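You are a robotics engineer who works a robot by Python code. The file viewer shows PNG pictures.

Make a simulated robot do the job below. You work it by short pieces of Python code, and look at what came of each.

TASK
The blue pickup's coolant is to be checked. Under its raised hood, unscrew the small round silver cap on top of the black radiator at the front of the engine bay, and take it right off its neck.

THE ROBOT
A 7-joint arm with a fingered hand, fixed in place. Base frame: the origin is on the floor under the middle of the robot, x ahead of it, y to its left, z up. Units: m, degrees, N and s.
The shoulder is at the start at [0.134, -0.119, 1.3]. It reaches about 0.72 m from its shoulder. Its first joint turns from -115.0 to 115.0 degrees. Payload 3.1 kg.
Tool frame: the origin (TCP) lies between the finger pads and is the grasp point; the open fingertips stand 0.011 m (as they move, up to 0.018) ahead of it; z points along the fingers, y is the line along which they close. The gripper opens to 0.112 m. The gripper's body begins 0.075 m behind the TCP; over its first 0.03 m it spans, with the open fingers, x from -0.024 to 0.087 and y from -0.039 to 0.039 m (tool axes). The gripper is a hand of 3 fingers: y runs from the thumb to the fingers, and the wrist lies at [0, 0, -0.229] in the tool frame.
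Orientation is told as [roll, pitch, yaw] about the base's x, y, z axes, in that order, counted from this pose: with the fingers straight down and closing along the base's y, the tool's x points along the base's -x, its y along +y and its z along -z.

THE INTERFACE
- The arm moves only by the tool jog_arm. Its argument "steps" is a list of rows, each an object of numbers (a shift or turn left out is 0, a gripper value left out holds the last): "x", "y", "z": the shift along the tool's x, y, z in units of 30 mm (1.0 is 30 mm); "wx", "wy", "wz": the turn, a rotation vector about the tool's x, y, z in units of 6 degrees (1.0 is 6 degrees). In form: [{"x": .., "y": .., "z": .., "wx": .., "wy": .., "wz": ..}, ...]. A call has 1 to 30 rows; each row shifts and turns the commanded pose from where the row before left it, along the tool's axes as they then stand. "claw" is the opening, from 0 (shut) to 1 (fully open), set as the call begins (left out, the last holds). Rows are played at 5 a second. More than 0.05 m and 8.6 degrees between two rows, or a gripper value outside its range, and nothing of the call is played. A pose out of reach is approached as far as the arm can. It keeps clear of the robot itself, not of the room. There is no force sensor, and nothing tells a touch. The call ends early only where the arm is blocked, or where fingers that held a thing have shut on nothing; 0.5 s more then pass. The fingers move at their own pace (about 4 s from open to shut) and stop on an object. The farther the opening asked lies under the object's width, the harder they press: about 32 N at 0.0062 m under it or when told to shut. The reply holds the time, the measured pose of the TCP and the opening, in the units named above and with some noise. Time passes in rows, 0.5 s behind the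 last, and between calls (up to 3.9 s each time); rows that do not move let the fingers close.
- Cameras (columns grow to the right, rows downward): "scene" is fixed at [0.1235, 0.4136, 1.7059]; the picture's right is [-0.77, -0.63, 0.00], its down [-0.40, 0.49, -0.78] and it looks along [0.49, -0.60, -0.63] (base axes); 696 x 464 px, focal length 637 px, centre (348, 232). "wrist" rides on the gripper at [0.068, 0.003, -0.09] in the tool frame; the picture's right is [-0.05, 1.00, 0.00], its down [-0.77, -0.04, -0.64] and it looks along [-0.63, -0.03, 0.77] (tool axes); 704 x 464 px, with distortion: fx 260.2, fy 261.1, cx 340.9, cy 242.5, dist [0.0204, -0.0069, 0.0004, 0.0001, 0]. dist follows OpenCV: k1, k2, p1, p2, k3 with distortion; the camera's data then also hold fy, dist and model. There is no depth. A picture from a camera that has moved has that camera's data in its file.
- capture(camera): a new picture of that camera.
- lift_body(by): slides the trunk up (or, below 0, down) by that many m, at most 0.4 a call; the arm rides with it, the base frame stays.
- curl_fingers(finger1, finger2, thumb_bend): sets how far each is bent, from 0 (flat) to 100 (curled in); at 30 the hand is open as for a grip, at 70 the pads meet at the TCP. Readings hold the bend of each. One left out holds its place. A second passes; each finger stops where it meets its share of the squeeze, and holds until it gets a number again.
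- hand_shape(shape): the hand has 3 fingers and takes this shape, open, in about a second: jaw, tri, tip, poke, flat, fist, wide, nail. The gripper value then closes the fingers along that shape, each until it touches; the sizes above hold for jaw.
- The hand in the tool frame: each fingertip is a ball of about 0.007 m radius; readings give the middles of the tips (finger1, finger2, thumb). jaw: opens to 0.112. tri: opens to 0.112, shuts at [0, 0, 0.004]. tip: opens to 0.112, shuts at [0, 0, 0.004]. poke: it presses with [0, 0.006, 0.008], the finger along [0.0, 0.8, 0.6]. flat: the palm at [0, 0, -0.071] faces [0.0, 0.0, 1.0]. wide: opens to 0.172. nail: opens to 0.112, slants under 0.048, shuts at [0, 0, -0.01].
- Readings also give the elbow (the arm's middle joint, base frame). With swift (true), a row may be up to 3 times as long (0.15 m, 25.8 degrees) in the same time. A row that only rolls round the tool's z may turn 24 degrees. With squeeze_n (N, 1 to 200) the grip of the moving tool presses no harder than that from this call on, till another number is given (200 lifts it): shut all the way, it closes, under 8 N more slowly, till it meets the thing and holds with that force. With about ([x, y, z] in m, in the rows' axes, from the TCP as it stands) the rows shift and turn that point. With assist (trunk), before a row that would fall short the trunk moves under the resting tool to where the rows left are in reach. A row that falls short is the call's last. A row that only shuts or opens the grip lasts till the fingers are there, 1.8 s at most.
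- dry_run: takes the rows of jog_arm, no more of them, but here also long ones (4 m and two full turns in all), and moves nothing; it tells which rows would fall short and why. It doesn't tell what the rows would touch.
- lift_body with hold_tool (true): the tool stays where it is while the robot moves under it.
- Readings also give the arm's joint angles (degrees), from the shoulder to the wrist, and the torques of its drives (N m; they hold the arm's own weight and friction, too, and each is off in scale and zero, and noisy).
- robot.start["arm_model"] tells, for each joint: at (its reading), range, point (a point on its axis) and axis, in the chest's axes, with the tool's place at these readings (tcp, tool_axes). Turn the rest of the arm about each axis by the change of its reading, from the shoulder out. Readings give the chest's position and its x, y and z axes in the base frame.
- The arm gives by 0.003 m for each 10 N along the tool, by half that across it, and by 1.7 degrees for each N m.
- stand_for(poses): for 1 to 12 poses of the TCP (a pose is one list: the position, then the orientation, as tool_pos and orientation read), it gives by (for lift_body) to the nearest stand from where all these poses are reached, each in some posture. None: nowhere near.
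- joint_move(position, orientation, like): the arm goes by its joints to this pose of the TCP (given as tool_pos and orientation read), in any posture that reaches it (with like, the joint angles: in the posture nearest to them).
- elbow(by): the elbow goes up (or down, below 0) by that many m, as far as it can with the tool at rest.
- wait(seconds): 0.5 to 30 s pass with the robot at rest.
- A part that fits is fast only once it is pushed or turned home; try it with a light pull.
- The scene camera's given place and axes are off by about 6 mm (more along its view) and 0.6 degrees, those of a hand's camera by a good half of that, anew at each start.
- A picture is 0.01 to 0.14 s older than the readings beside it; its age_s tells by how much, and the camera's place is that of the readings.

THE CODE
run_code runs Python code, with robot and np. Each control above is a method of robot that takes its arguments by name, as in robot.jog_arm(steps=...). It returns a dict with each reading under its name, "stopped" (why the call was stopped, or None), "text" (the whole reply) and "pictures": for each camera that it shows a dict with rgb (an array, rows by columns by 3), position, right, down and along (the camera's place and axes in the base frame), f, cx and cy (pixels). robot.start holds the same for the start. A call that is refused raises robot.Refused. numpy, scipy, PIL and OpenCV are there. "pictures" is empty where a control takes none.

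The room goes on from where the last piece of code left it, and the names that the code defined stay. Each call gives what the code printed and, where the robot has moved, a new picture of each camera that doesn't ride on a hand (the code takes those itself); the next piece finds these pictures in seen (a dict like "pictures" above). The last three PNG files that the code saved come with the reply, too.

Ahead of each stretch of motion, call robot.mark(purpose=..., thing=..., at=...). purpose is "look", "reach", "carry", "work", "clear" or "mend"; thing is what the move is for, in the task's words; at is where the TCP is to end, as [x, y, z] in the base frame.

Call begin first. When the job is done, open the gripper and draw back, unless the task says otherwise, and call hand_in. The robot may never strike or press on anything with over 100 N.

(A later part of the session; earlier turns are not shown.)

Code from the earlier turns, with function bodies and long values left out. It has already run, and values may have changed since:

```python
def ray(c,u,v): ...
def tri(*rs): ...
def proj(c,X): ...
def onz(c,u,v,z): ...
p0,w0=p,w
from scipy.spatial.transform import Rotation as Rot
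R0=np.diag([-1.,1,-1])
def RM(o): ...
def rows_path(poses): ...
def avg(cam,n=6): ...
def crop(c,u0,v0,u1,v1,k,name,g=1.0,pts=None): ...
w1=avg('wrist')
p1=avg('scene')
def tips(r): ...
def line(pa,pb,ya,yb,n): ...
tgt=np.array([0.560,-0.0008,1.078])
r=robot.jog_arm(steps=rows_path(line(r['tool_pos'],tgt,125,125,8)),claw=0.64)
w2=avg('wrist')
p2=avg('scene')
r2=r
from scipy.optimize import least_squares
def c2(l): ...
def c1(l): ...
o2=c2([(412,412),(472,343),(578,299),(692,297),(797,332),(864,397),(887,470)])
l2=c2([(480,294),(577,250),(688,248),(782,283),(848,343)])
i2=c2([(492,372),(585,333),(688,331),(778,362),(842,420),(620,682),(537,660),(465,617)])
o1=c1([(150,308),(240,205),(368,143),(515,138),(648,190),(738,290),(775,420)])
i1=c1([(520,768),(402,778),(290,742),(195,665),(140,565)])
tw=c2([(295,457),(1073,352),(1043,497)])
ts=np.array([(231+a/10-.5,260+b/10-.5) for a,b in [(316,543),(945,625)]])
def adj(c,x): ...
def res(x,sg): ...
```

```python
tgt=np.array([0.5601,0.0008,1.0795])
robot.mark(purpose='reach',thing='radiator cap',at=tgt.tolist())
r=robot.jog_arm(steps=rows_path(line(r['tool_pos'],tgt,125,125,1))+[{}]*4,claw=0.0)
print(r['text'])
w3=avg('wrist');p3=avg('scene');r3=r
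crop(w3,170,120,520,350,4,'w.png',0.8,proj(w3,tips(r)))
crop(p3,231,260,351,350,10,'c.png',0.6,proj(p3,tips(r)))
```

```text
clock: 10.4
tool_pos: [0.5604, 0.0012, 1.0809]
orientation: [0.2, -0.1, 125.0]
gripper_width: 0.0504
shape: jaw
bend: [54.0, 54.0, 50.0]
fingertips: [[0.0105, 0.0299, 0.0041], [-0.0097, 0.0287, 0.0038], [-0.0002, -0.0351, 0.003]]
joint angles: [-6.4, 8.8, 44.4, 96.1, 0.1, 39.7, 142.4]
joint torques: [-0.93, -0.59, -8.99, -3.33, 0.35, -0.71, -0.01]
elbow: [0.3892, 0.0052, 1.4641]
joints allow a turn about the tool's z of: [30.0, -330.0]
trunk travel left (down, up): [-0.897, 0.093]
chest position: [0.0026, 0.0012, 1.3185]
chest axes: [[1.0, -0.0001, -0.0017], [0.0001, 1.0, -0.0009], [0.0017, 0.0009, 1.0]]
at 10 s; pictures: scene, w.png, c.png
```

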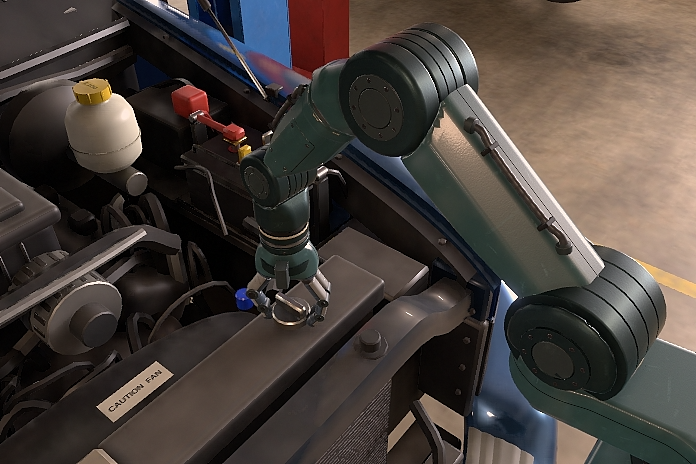

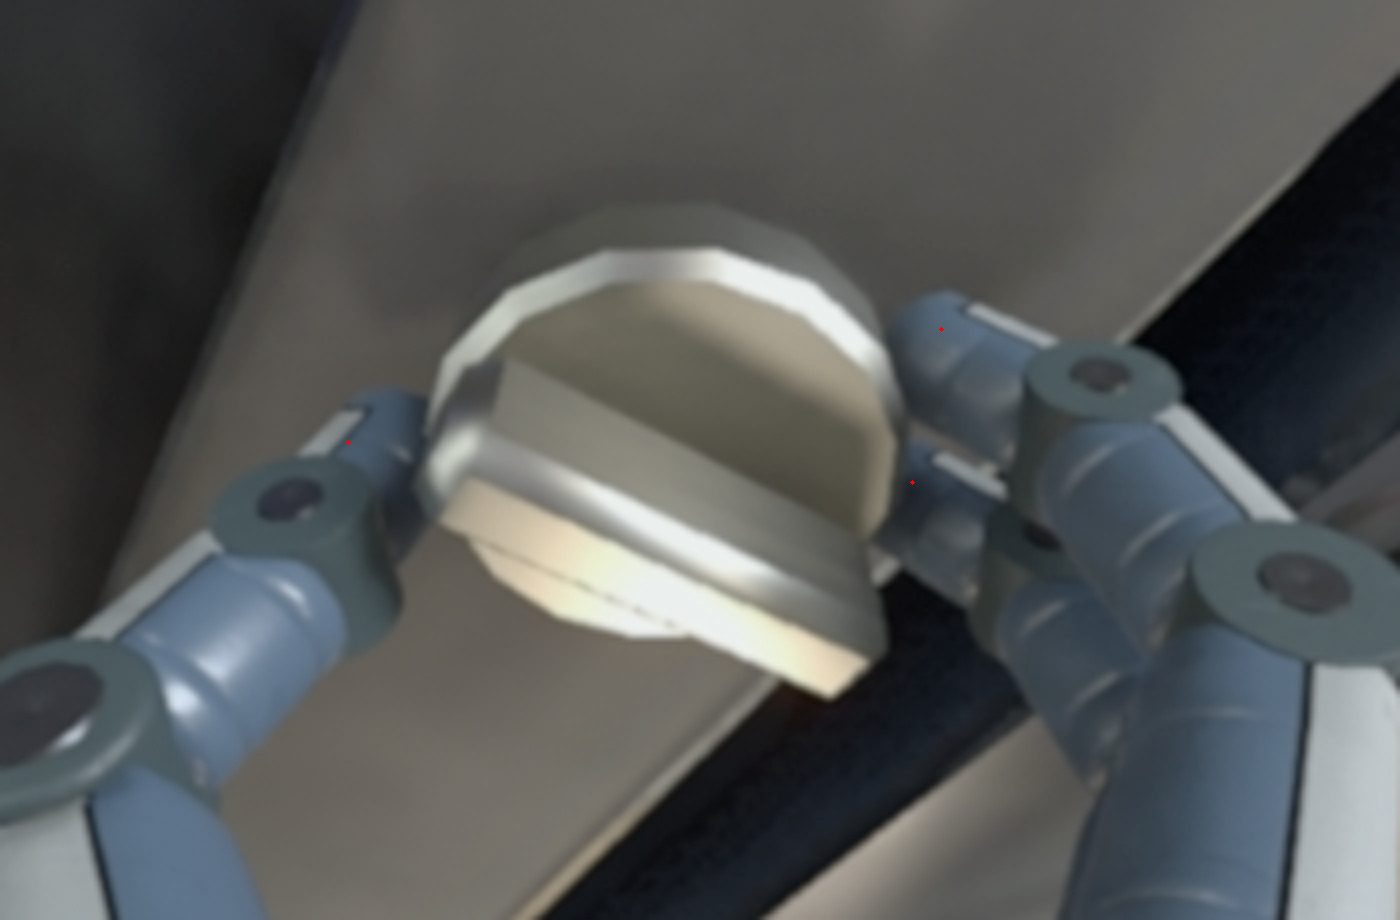

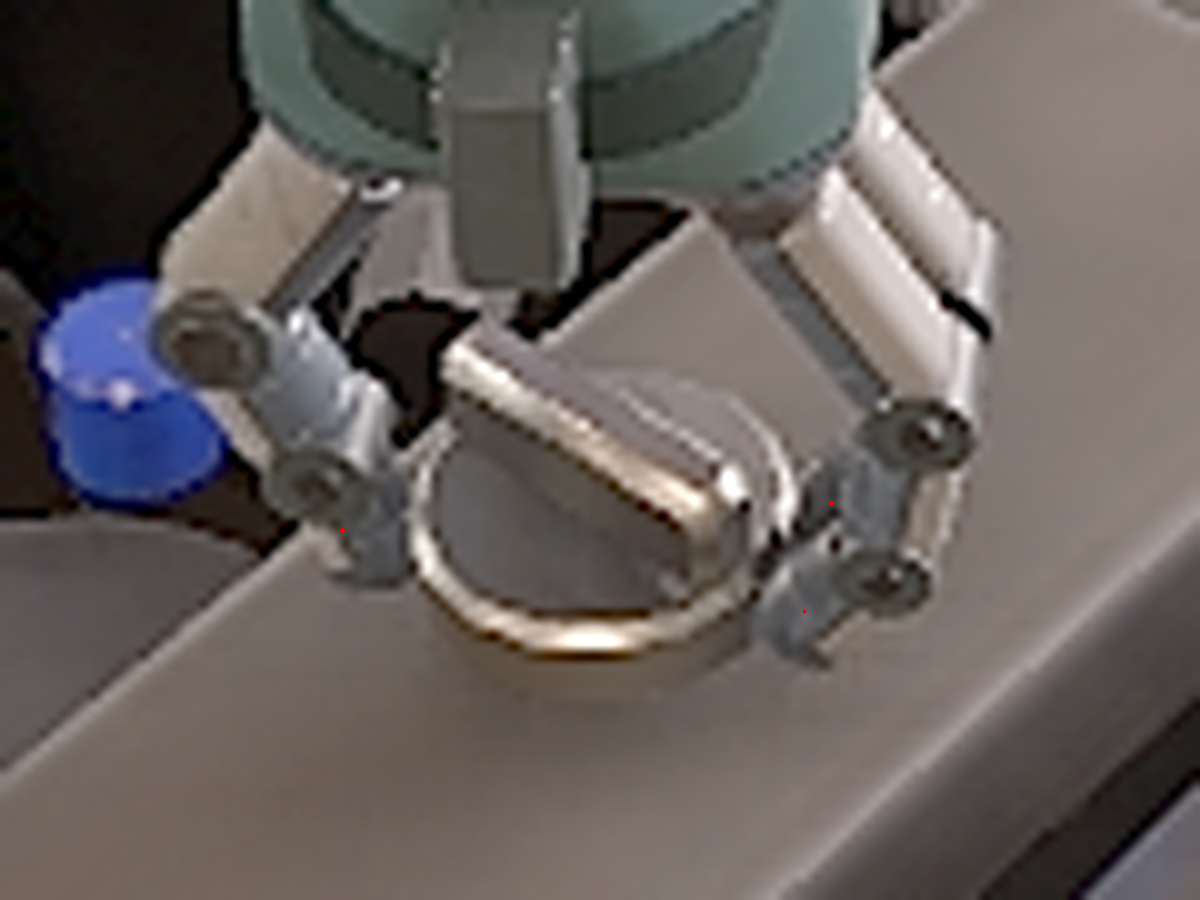

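```python
robot.mark(purpose='work',thing='radiator cap',at=[0.560,0.001,1.082])
def turn(deg,n,rise): return [dict(wz=-deg/n/6,z=-rise/n/0.03)]*n
r=robot.jog_arm(steps=turn(12,3,0)+turn(80,10,0.0007))
print(r['text'])
w4=avg('wrist');p4=avg('scene');r4=r
crop(w4,170,120,520,350,4,'w.png',0.8)
crop(p4,231,260,351,350,10,'c.png',0.6)
```

```text
clock: 13.5
tool_pos: [0.5597, -0.0013, 1.0821]
orientation: [0.1, -0.2, -143.1]
gripper_width: 0.0434
shape: jaw
bend: [56.0, 56.0, 52.0]
fingertips: [[0.01, 0.0268, 0.0044], [-0.0095, 0.0263, 0.0045], [0.0005, -0.0296, 0.0032]]
joint angles: [4.3, -6.0, 44.6, 95.7, -0.5, 39.8, 55.2]
joint torques: [-2.11, -1.91, -9.72, -4.89, 0.64, -1.42, -0.05]
elbow: [0.3891, -0.004, 1.4632]
joints allow a turn about the tool's z of: [120.0, -240.0]
trunk travel left (down, up): [-0.897, 0.093]
chest position: [0.0011, 0.0002, 1.3197]
chest axes: [[1.0, -0.0001, -0.0005], [0.0001, 1.0, 0.0001], [0.0005, -0.0001, 1.0]]
at 13 s; pictures: scene, w.png, c.png
```

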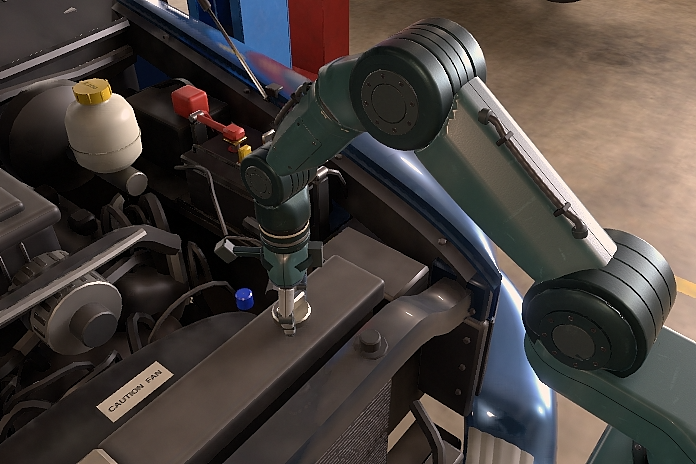

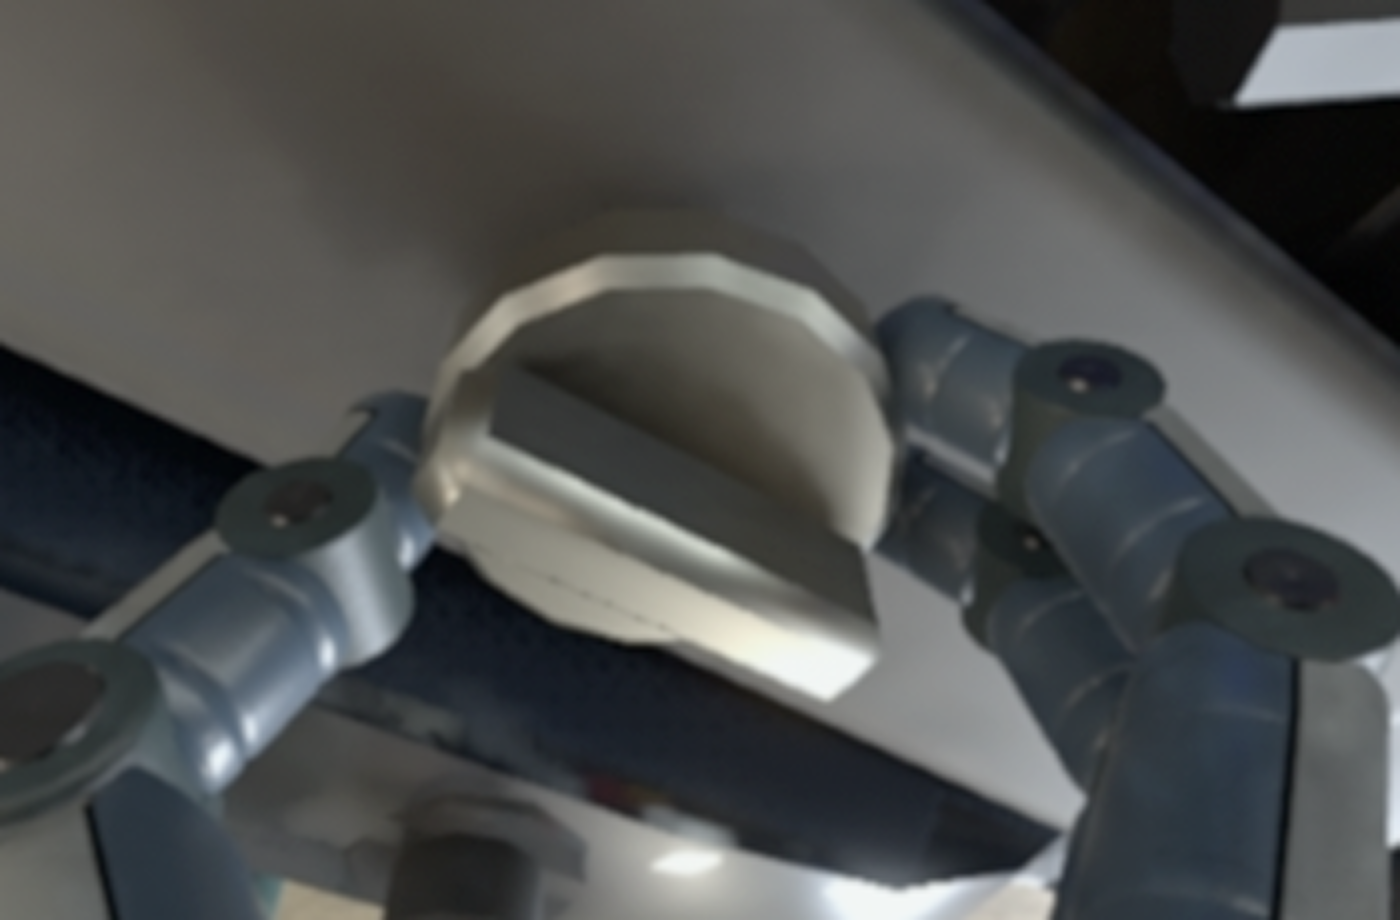

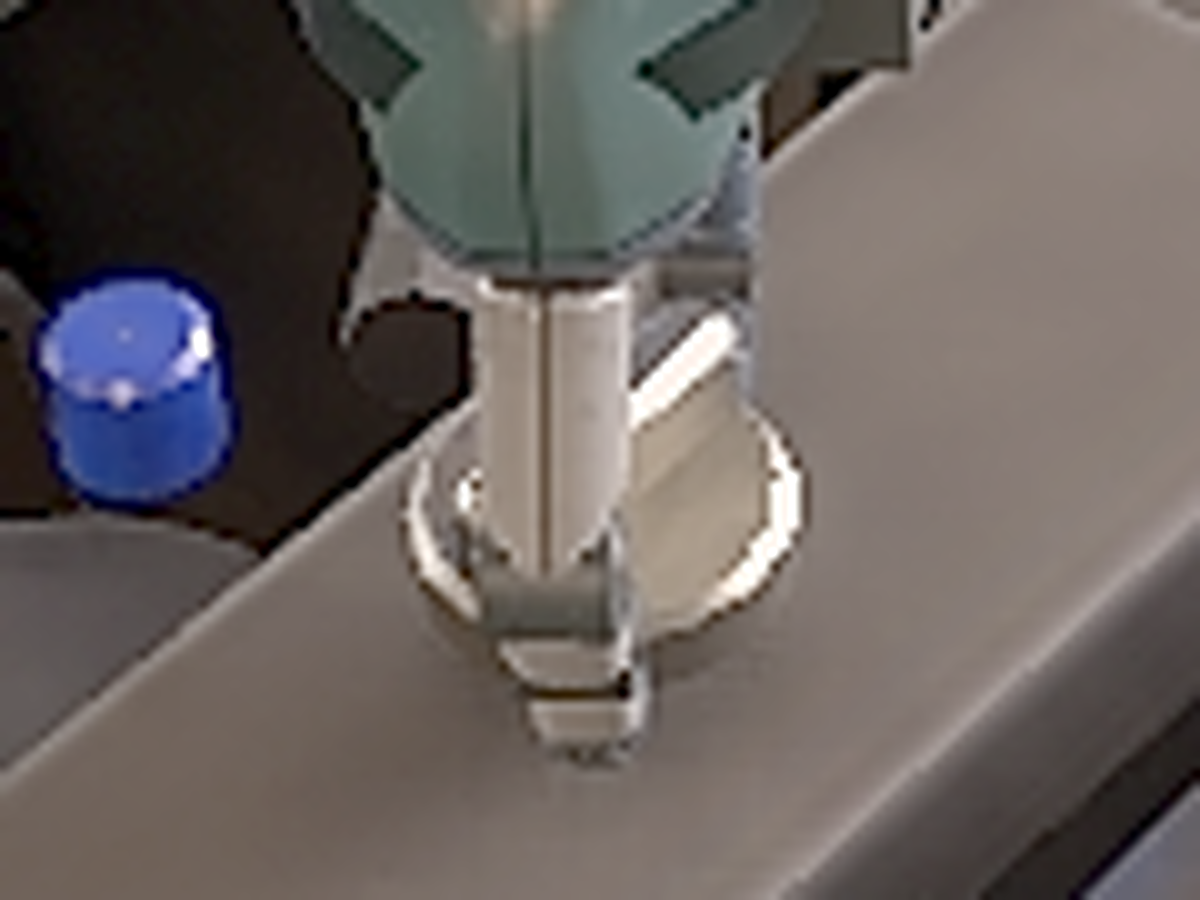

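```python
robot.mark(purpose='work',thing='radiator cap',at=[0.560,0.0,1.084])
r=robot.jog_arm(steps=turn(228,27,0.0022))
print(r['text'])
w5=avg('wrist');p5=avg('scene');r5=r
crop(w5,170,120,520,350,4,'w.png',0.8)
crop(p5,231,260,351,350,10,'c.png',0.6)
```

```text
clock: 19.2
tool_pos: [0.5609, 0.0018, 1.0831]
orientation: [0.2, 0.0, 85.2]
gripper_width: 0.0436
shape: jaw
bend: [56.0, 56.0, 52.0]
fingertips: [[0.01, 0.0268, 0.0044], [-0.0095, 0.0263, 0.0045], [0.0001, -0.0304, 0.0013]]
joint angles: [30.0, -40.5, 48.8, 86.1, 0.3, 45.1, -164.8]
joint torques: [0.32, 0.48, -9.25, -3.62, -0.11, -0.58, -0.02]
elbow: [0.3784, -0.0324, 1.4499]
joints allow a turn about the tool's z of: [350.0, -10.0]
trunk travel left (down, up): [-0.897, 0.093]
chest position: [0.0029, 0.0016, 1.3196]
chest axes: [[1.0, 0.0, -0.0014], [0.0, 1.0, -0.0008], [0.0014, 0.0008, 1.0]]
at 19 s; pictures: scene, w.png, c.png
```

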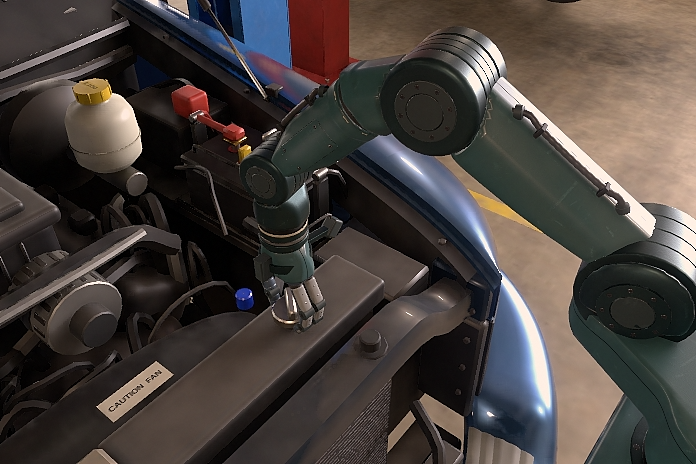

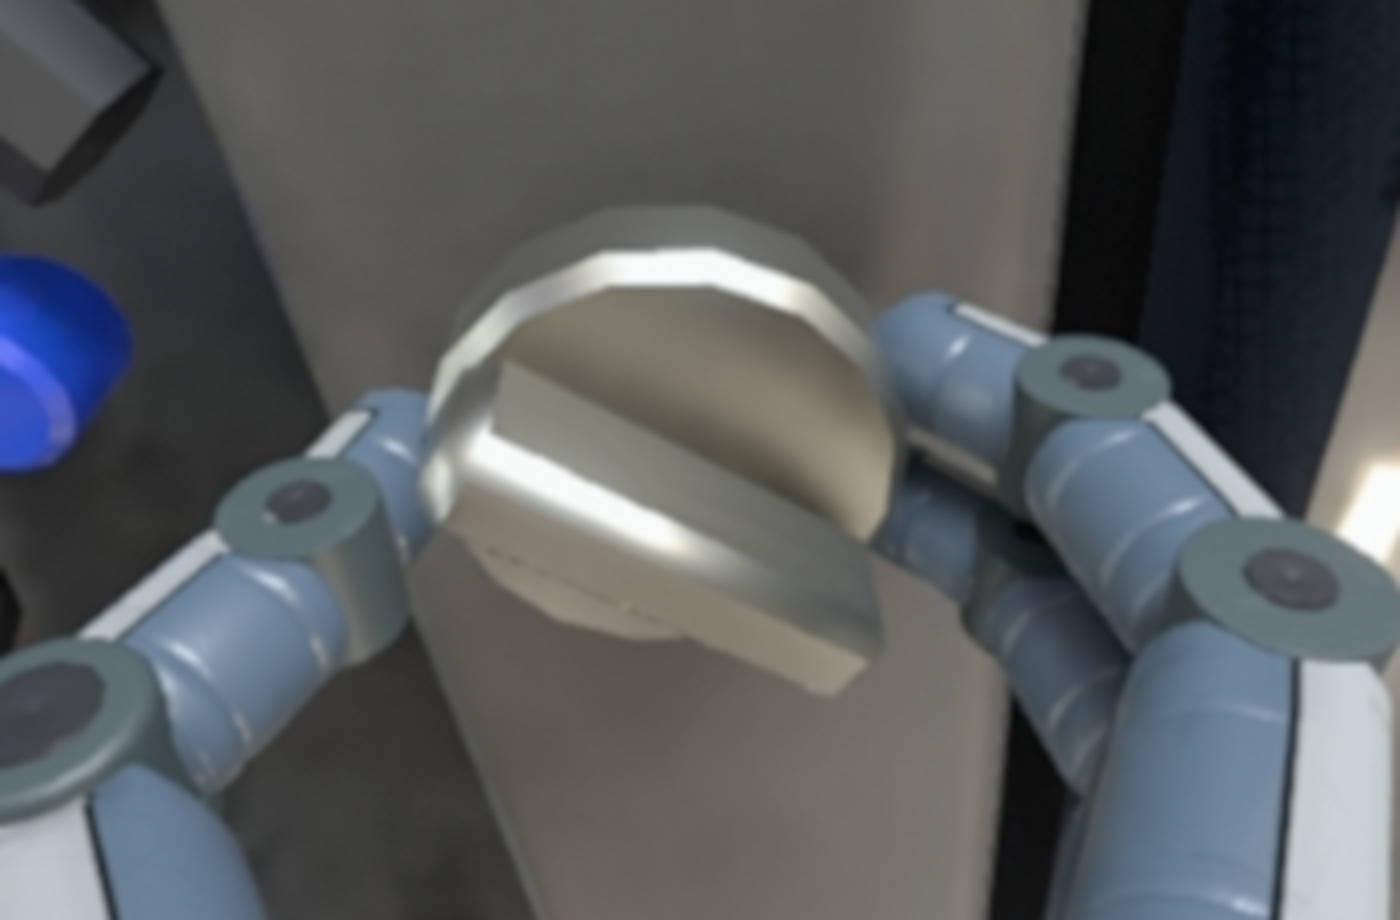

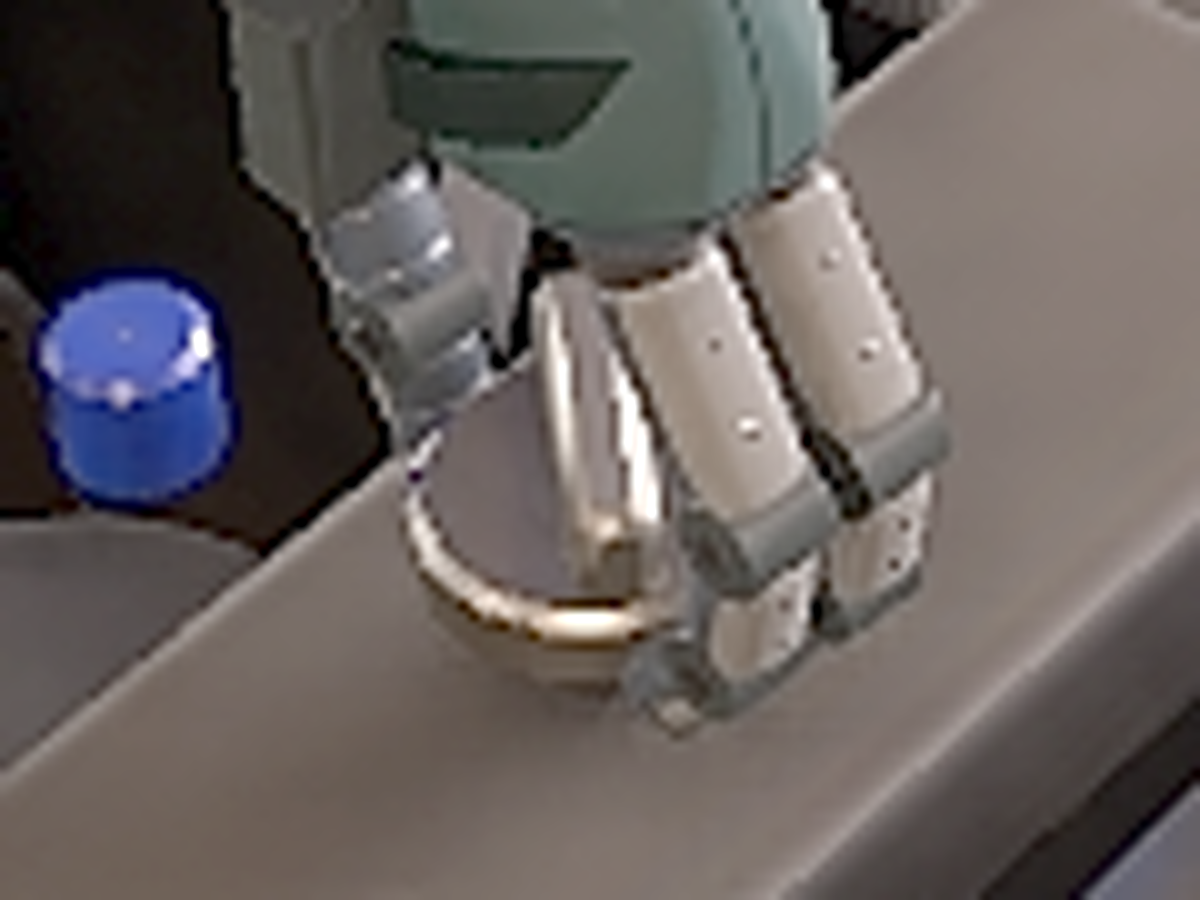

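```python
robot.mark(purpose='work',thing='radiator cap',at=[0.5605,0.001,1.0875])
r=robot.jog_arm(steps=[dict(z=-0.002/0.03)]*2)
print(r['text'])
w6=avg('wrist');p6=avg('scene');r6=r
crop(w6,170,120,520,350,4,'w.png',0.8)
crop(p6,231,260,351,350,10,'c.png',0.6)
```

```text
clock: 19.8
tool_pos: [0.5603, 0.0015, 1.0873]
orientation: [0.1, 0.0, 85.2]
gripper_width: 0.0436
shape: jaw
bend: [56.0, 56.0, 52.0]
fingertips: [[0.01, 0.0268, 0.0044], [-0.0095, 0.0263, 0.0045], [0.0001, -0.0304, 0.0013]]
joint angles: [30.0, -40.4, 48.2, 86.0, 0.2, 45.7, -164.8]
joint torques: [-0.6, 0.44, -8.55, -2.77, 0.0, 0.08, 0.03]
elbow: [0.3782, -0.0329, 1.451]
joints allow a turn about the tool's z of: [350.0, -10.0]
trunk travel left (down, up): [-0.897, 0.093]
chest position: [0.0031, 0.0006, 1.3205]
chest axes: [[1.0, 0.0, -0.0018], [0.0, 1.0, -0.0006], [0.0018, 0.0006, 1.0]]
at 20 s; pictures: scene, w.png, c.png
```

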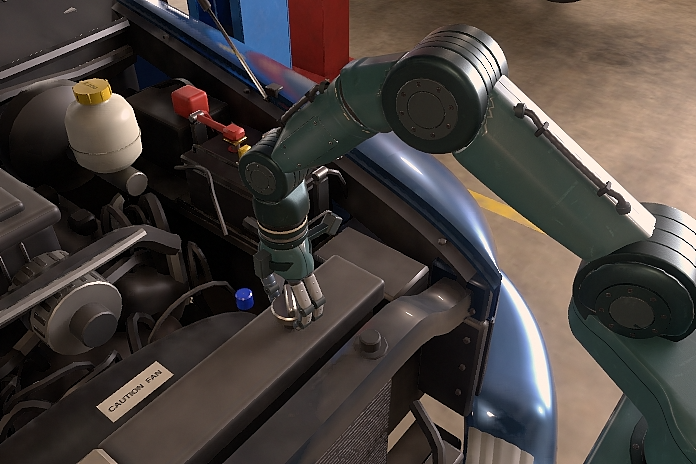

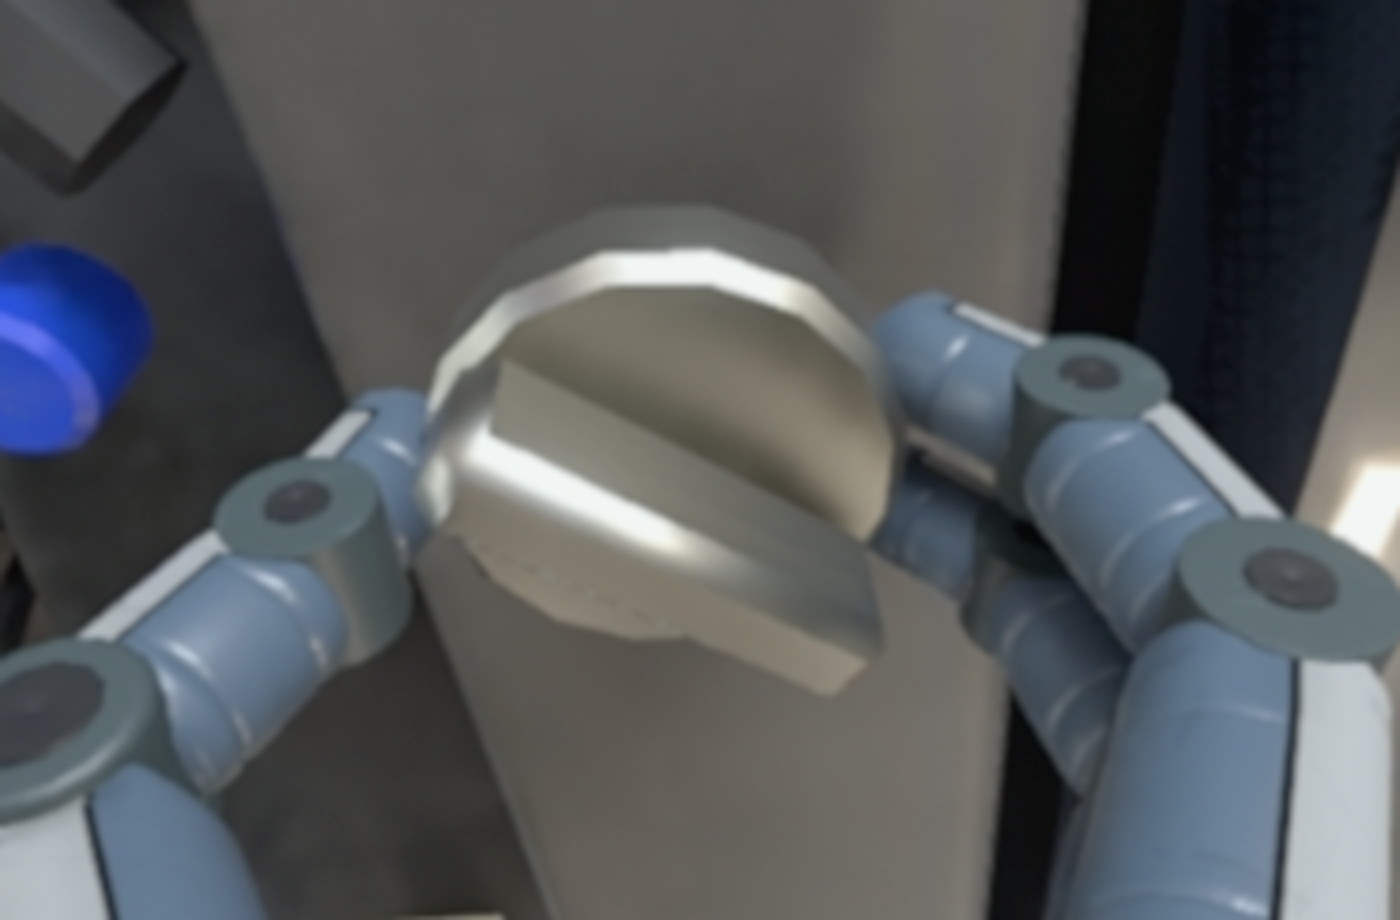

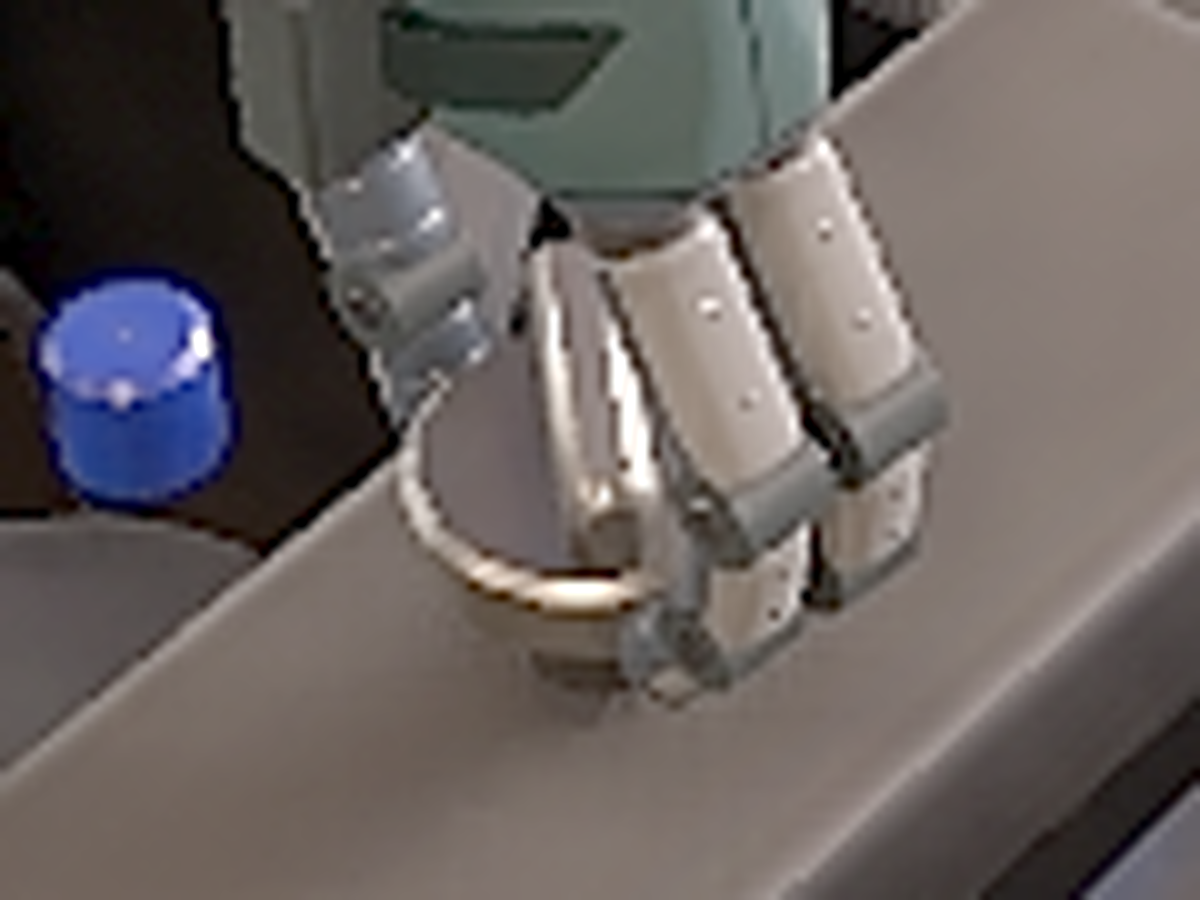

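```python
from scipy.interpolate import PchipInterpolator
a=np.array(r['tool_pos'])
wp=np.array([a,a+[0,0,0.02],a+[0,0.002,0.04],[0.56,0.055,1.135],[0.56,0.105,1.118],[0.56,0.11,1.092]])
fI=PchipInterpolator([0,3,5,8,11,14],wp)
robot.mark(purpose='carry',thing='radiator cap',at=[0.56,0.11,1.069])
r=robot.jog_arm(steps=rows_path([(fI(i),RM([0,0,85])) for i in range(15)]))
print(r['text'])
w7=avg('wrist');p7=avg('scene');r7=r
crop(w7,0,0,704,464,2,'w.png',0.8)
crop(p7,170,270,330,390,8,'c.png',0.6)
```

```text
clock: 21.2
tool_pos: [0.5622, 0.0038, 1.1284]
orientation: [0.1, 0.0, 85.2]
gripper_width: 0.0471
shape: jaw
bend: [69.0, 70.0, 67.0]
fingertips: [[0.0097, 0.0084, 0.0032], [-0.0096, 0.007, 0.004], [0.0005, -0.0105, 0.0025]]
joint angles: [29.3, -39.9, 42.7, 85.3, 0.2, 51.9, -164.6]
joint torques: [-0.63, 0.53, -8.33, -2.84, 0.01, 0.09, -0.03]
elbow: [0.3593, -0.0361, 1.4706]
joints allow a turn about the tool's z of: [350.0, -10.0]
trunk travel left (down, up): [-0.897, 0.093]
chest position: [0.0031, 0.0007, 1.3205]
chest axes: [[1.0, 0.0, -0.0018], [0.0, 1.0, -0.0007], [0.0018, 0.0007, 1.0]]
stopped in row 5: the held thing left the tool; the commanded pose is now the measured one
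at 21 s; pictures: scene, w.png, c.png
```

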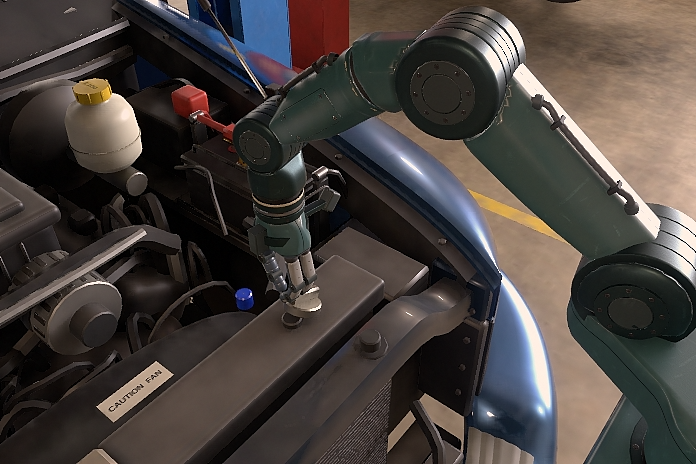

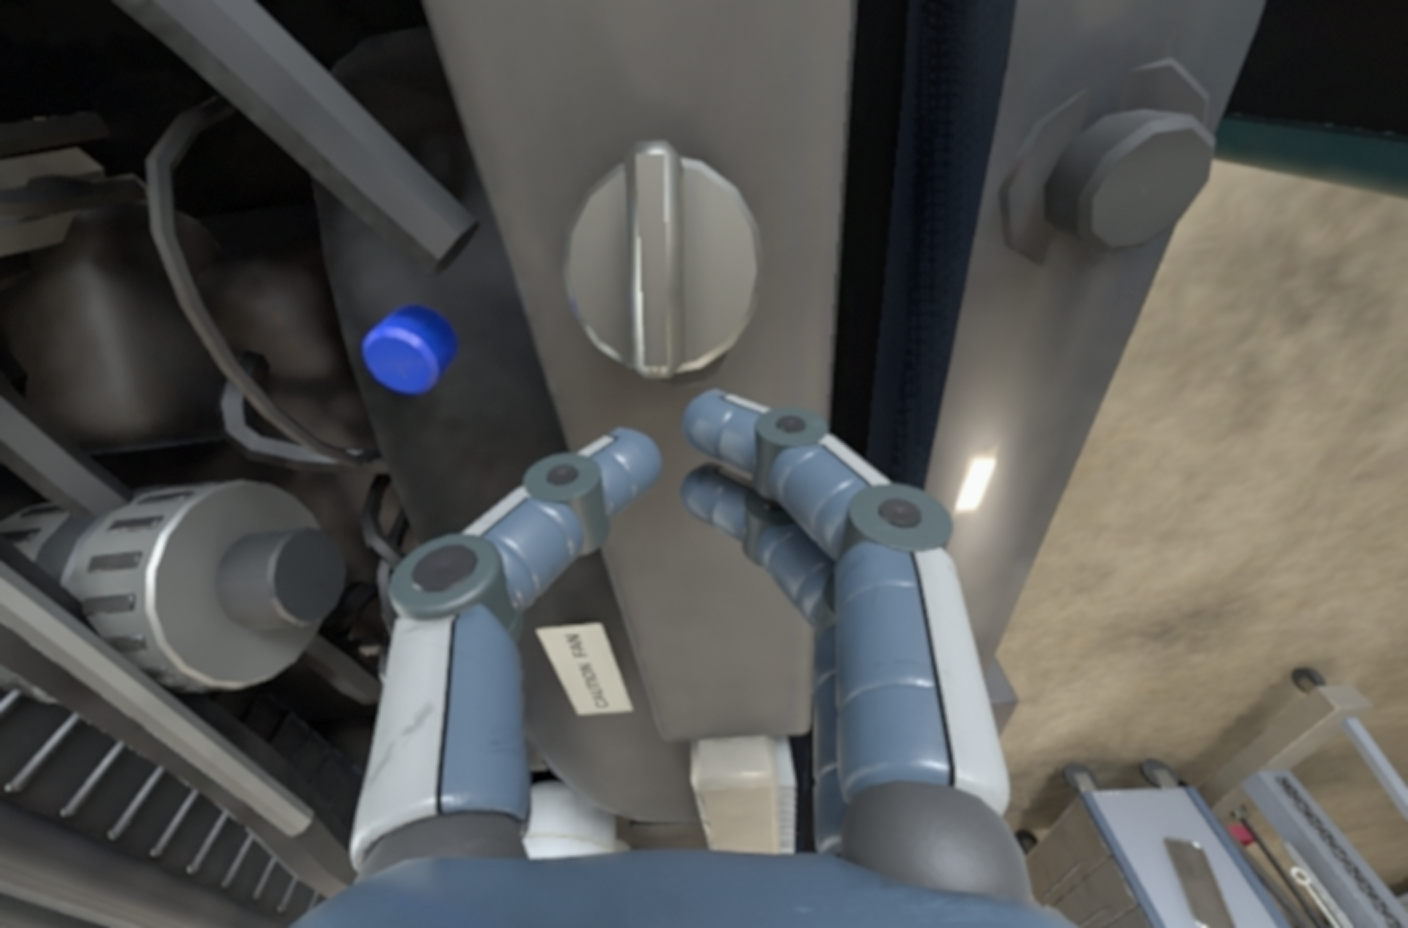

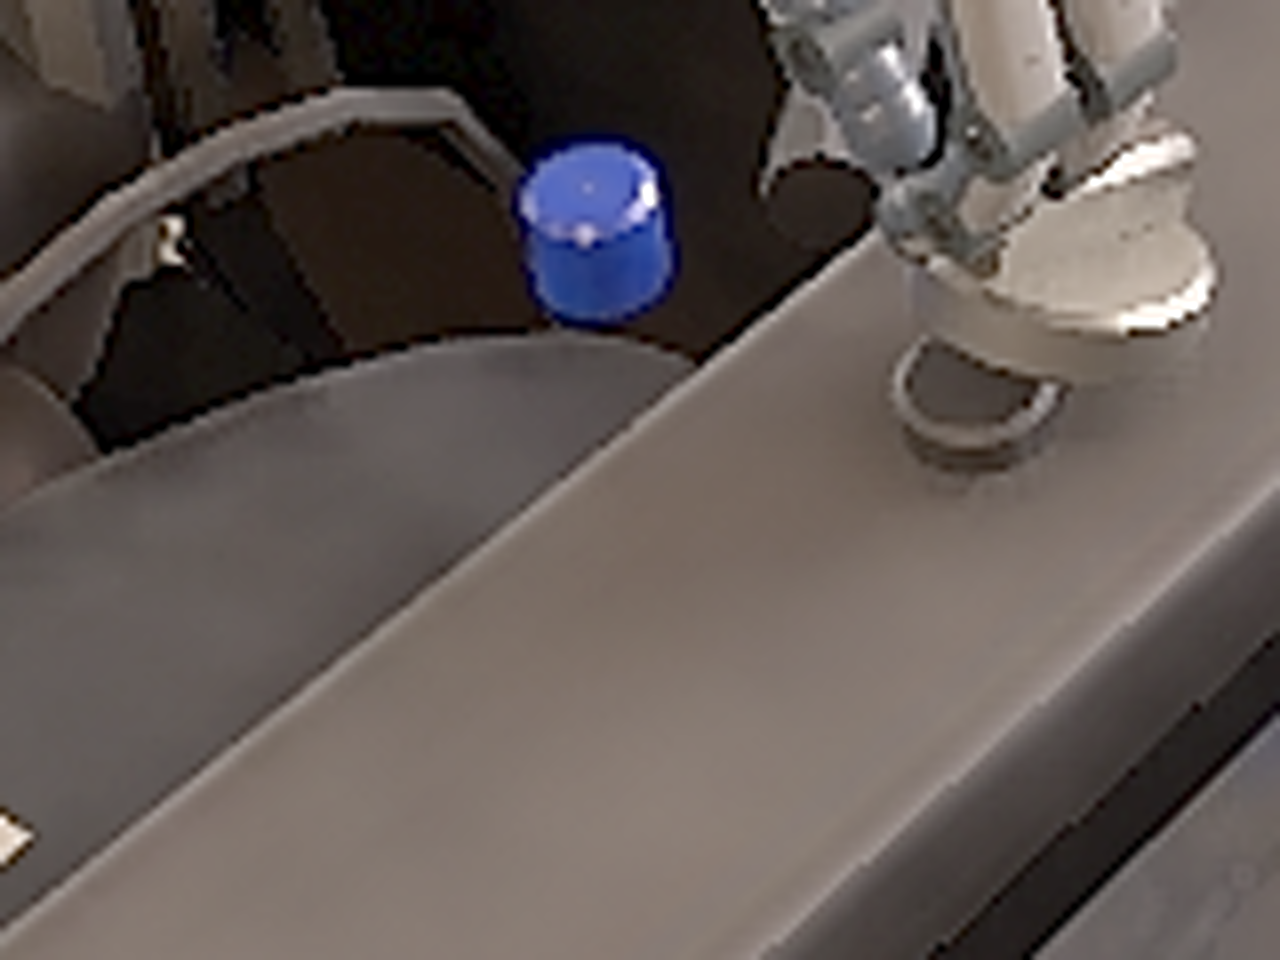

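```python
w8=avg('wrist');p8=avg('scene')
crop(w8,260,55,400,205,7,'w.png',0.9)
crop(p8,270,275,340,340,15,'c.png',0.6)
print(w8['position'],w7['position'])
```

```text
[ 0.5533 -0.0647  1.2179] [ 0.5533 -0.0647  1.2179]
at 21 s; pictures: w.png, c.png
```

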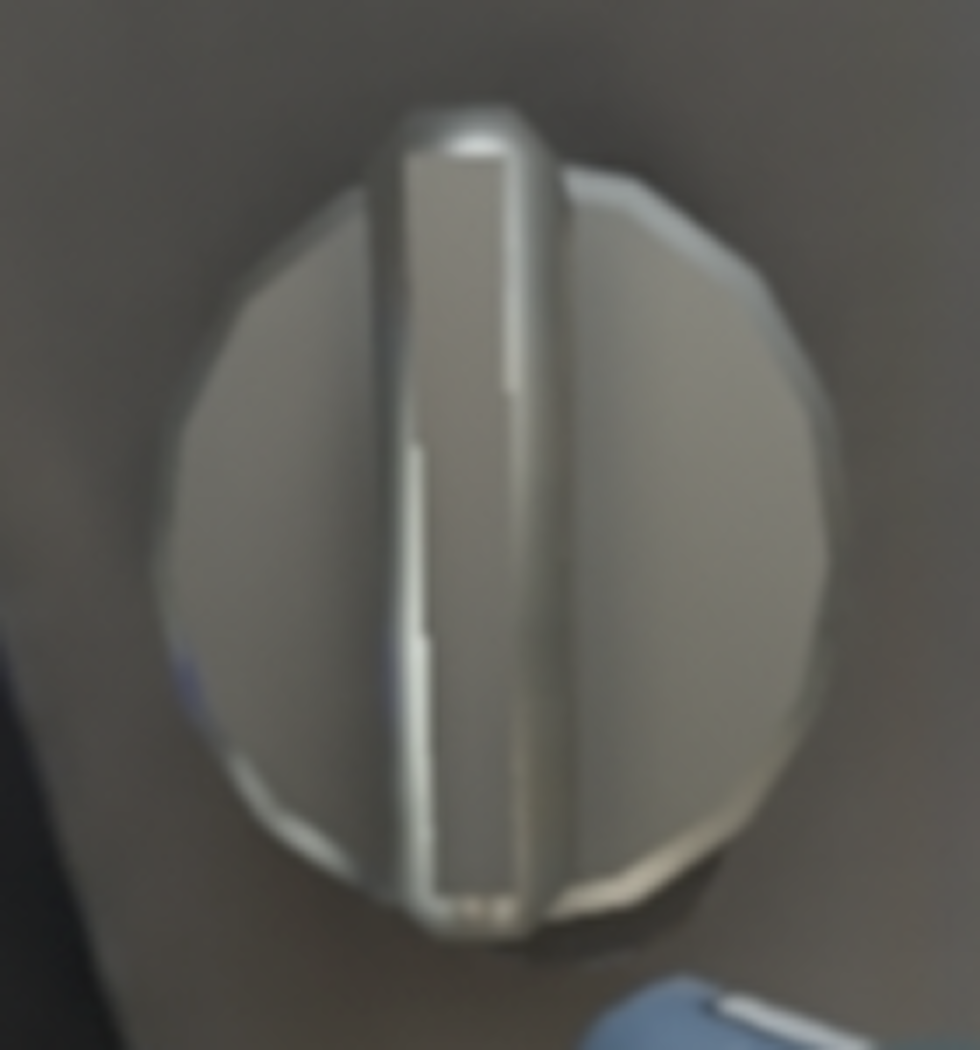

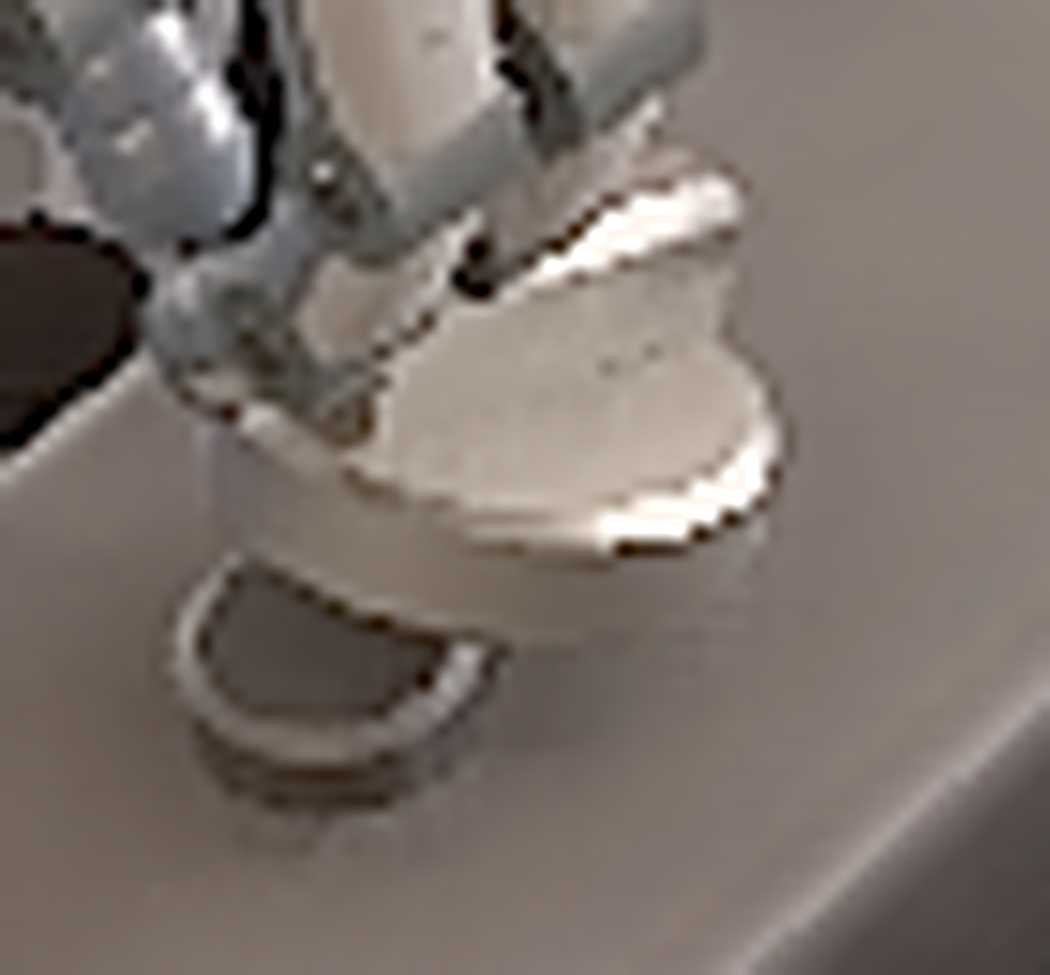

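```python
f=least_squares(res,np.r_[.56,0,1.085,.026,.023,.003,1.072,0,np.zeros(12)],args=(-1,));X=f.x
W=lambda c:adj(c,X[8:14]);S=lambda c:adj(c,X[14:20])
for a_,b_ in zip(c2([(432,533),(848,712),(810,750),(405,575)]),c1([(212,405),(705,715),(665,772),(165,478)])):
    print('bar corner',tri(ray(W(w2),*a_),ray(W(w1),*b_)))
def c8(l): return np.array([(260+a/7-.5,55+b/7-.5) for a,b in l])
ks=[1,2,3,4,6,7,10,13,14,15]
v8=c8([(628,210),(742,298),(808,425),(830,560),(735,795),(628,870),(272,805),(183,435),(248,303),(360,205)])
b8=c8([(407,153),(503,156),(520,896),(437,896)])
sp=np.array([(270+a/15-.5,275+b/15-.5) for a,b in [(778,445),(745,505),(620,543),(470,538)]])
sl=np.array([(270+a/15-.5,275+b/15-.5) for a,b in [(255,552),(350,602),(440,630)]])
def ringm(rr,z,ks):
    a=-np.radians(22.5)*np.array(ks);return np.stack([rr*np.cos(a),rr*np.sin(a),z+0*a],1)
def res8(x):
    M=Rot.from_euler('xyz',x[3:6],degrees=True).as_matrix();T=lambda P:x[:3]+P@M.T
    L,Wd,H=x[6:9]
    B=np.array([[L,Wd,H],[L,-Wd,H],[-L,-Wd,H],[-L,Wd,H]])
    e=[(proj(W(w8),T(ringm(X[4],0,ks)))-v8).ravel(),(proj(W(w8),T(B))-b8).ravel(),[(H-0.016)/.002,(L-.023)/.001]]
    for pts,z in((sp,-X[5]),(sl,X[6]-X[2])):
        q=proj(S(p8),T(ringm(X[3]*.99,z,np.linspace(0,16,3000))))
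        e.append([np.min(np.linalg.norm(q-k,axis=1))/.7 for k in pts])
    return np.concatenate(e)
g=least_squares(res8,[.56,-.025,1.08,0,20,-90,.023,.003,.016],x_scale=[.001]*3+[1]*3+[.001]*3)
print(g.cost,np.round(g.x,4))
M8=Rot.from_euler('xyz',g.x[3:6],degrees=True).as_matrix();print(np.round(M8,3))
low=g.x[:3]+ringm(X[3],X[6]-X[2],range(16))@M8.T;print('lowest',low[low[:,2].argmin()])
print('bar top centre',g.x[:3]+M8[:,2]*g.x[8])
for z in (1.05,1.055,1.06):
    print(z,onz(S(p8),170+8/8-.5,270+930/8-.5,z)[:2],onz(S(p8),170+870/8-.5,270+232/8-.5,z)[:2],onz(W(w8),425/2,0,z)[:2],onz(W(w8),568/2,440/2,z)[:2],'near',onz(W(w8),854/2,0,z)[:2],onz(W(w8),832/2,420/2,z)[:2],'w4',onz(W(w4),*c2([(0,345)])[0],z)[:2],onz(W(w4),*c2([(1060,830)])[0],z)[:2])
```

```text
bar corner (array([ 0.58176744, -0.00202313,  1.10184819]), [0.0004, 0.0004])
bar corner (array([ 0.53809475, -0.00139213,  1.10168681]), [0.0005, 0.0005])
bar corner (array([0.53864758, 0.00378936, 1.10310889]), [0.0001, 0.0001])
bar corner (array([0.58177263, 0.00461881, 1.10095801]), [0.0002, 0.0002])
8.42713612393001 [ 5.63800e-01 -2.63000e-02  1.07930e+00 -4.42320e+00  1.96934e+01
 -9.71582e+01  2.20000e-02  2.90000e-03  1.67000e-02]
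[[-0.117  0.992  0.035]
 [-0.934 -0.098 -0.343]
 [-0.337 -0.073  0.939]]
lowest [ 0.57058477 -0.04622198  1.05949199]
bar top centre [ 0.56436514 -0.03201388  1.0949721 ]
1.05 [0.61121814 0.16935536] [ 0.61354465 -0.02653058] [ 0.61126031 -0.08476371] [0.61167533 0.04063048] near [ 0.51118612 -0.07166223] [0.51008036 0.04540416] w4 [0.50484763 0.07215643] [ 0.50288307 -0.13466227]
1.055 [0.60749831 0.17121995] [ 0.60980704 -0.0231692 ] [ 0.60955997 -0.08426398] [0.60996265 0.03740192] near [ 0.51246124 -0.07155204] [0.51138836 0.04203366] w4 [0.50945975 0.07078988] [ 0.50757553 -0.12757033]
1.06 [0.60377847 0.17308454] [ 0.60606943 -0.01980781] [ 0.60785963 -0.08376425] [0.60824997 0.03417336] near [ 0.51373636 -0.07144185] [0.51269636 0.03866317] w4 [0.51407187 0.06942333] [ 0.512268   -0.12047839]
at 21 s; pictures: none, as the robot has not moved
```

```python
from scipy.spatial.transform import Slerp
Rg=M8@np.diag([1,-1,-1.]);n8=M8[:,2]
G=g.x[:3]+0.0125*n8;PG=G+0.035*n8
def seg(pa,Ra,pb,Rb,n):
    sl_=Slerp([0,1],Rot.from_matrix([Ra,Rb]));out=[]
    for i in range(n+1):
        t=i/n;e=t*t*(3-2*t)
        out.append((np.array(pa)+(np.array(pb)-np.array(pa))*e,sl_(e).as_matrix()))
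    return out
A=seg(r['tool_pos'],RM(r['orientation']),PG,Rg,7);B=seg(PG,Rg,G,Rg,5)
print(G,PG,Rot.from_matrix(Rg@R0).as_euler('xyz',degrees=True))
print(robot.dry_run(steps=rows_path(A)+rows_path(B))['text'])
```

```text
[ 0.56421857 -0.03056334  1.09100204] [ 0.56543153 -0.04256744  1.12385673] [  4.42323352 -19.69337502  82.84184906]
every row is in reach
fingertips at the last pose, as now bent (base frame): [[0.554, -0.038, 1.083], [0.557, -0.02, 1.09], [0.574, -0.031, 1.085]]
at 21 s; pictures: scene
```

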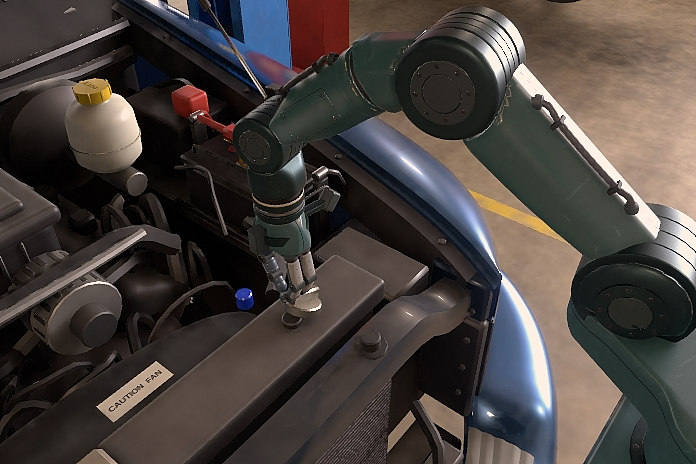

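```python
robot.mark(purpose='mend',thing='radiator cap',at=G.tolist())
r=robot.jog_arm(steps=rows_path(A),claw=0.3,squeeze_n=12)
print(r['text'])
w9=avg('wrist');p9=avg('scene');r9=r
def model(x):
    M=Rot.from_euler('xyz',x[3:6],degrees=True).as_matrix();L,Wd,H=x[6:9]
    return x[:3]+np.vstack([ringm(X[4],0,range(16)),[[L,Wd,H],[L,-Wd,H],[-L,-Wd,H],[-L,Wd,H]]])@M.T
crop(w9,170,100,520,330,4,'w.png',0.8,proj(W(w9),model(g.x)))
crop(p9,251,250,371,340,10,'c.png',0.6)
```

```text
clock: 23.2
tool_pos: [0.5629, -0.0456, 1.1235]
orientation: [4.2, -19.8, 82.6]
gripper_width: 0.0335
shape: jaw
bend: [58.0, 58.0, 58.0]
fingertips: [[0.0105, 0.0224, 0.0034], [-0.0111, 0.0228, 0.0038], [-0.0004, -0.0237, 0.0031]]
joint angles: [72.9, -74.2, 81.8, 12.1, 20.1, 87.5, -173.2]
joint torques: [-0.86, 0.71, -10.23, -2.84, 0.31, -0.04, -0.02]
elbow: [0.3399, -0.1292, 1.3199]
joints allow a turn about the tool's z of: [360.0, 0.0]
trunk travel left (down, up): [-0.897, 0.093]
chest position: [0.0013, -0.0009, 1.3198]
chest axes: [[1.0, 0.0, -0.0014], [0.0, 1.0, 0.0003], [0.0014, -0.0003, 1.0]]
at 23 s; pictures: scene, w.png, c.png
```

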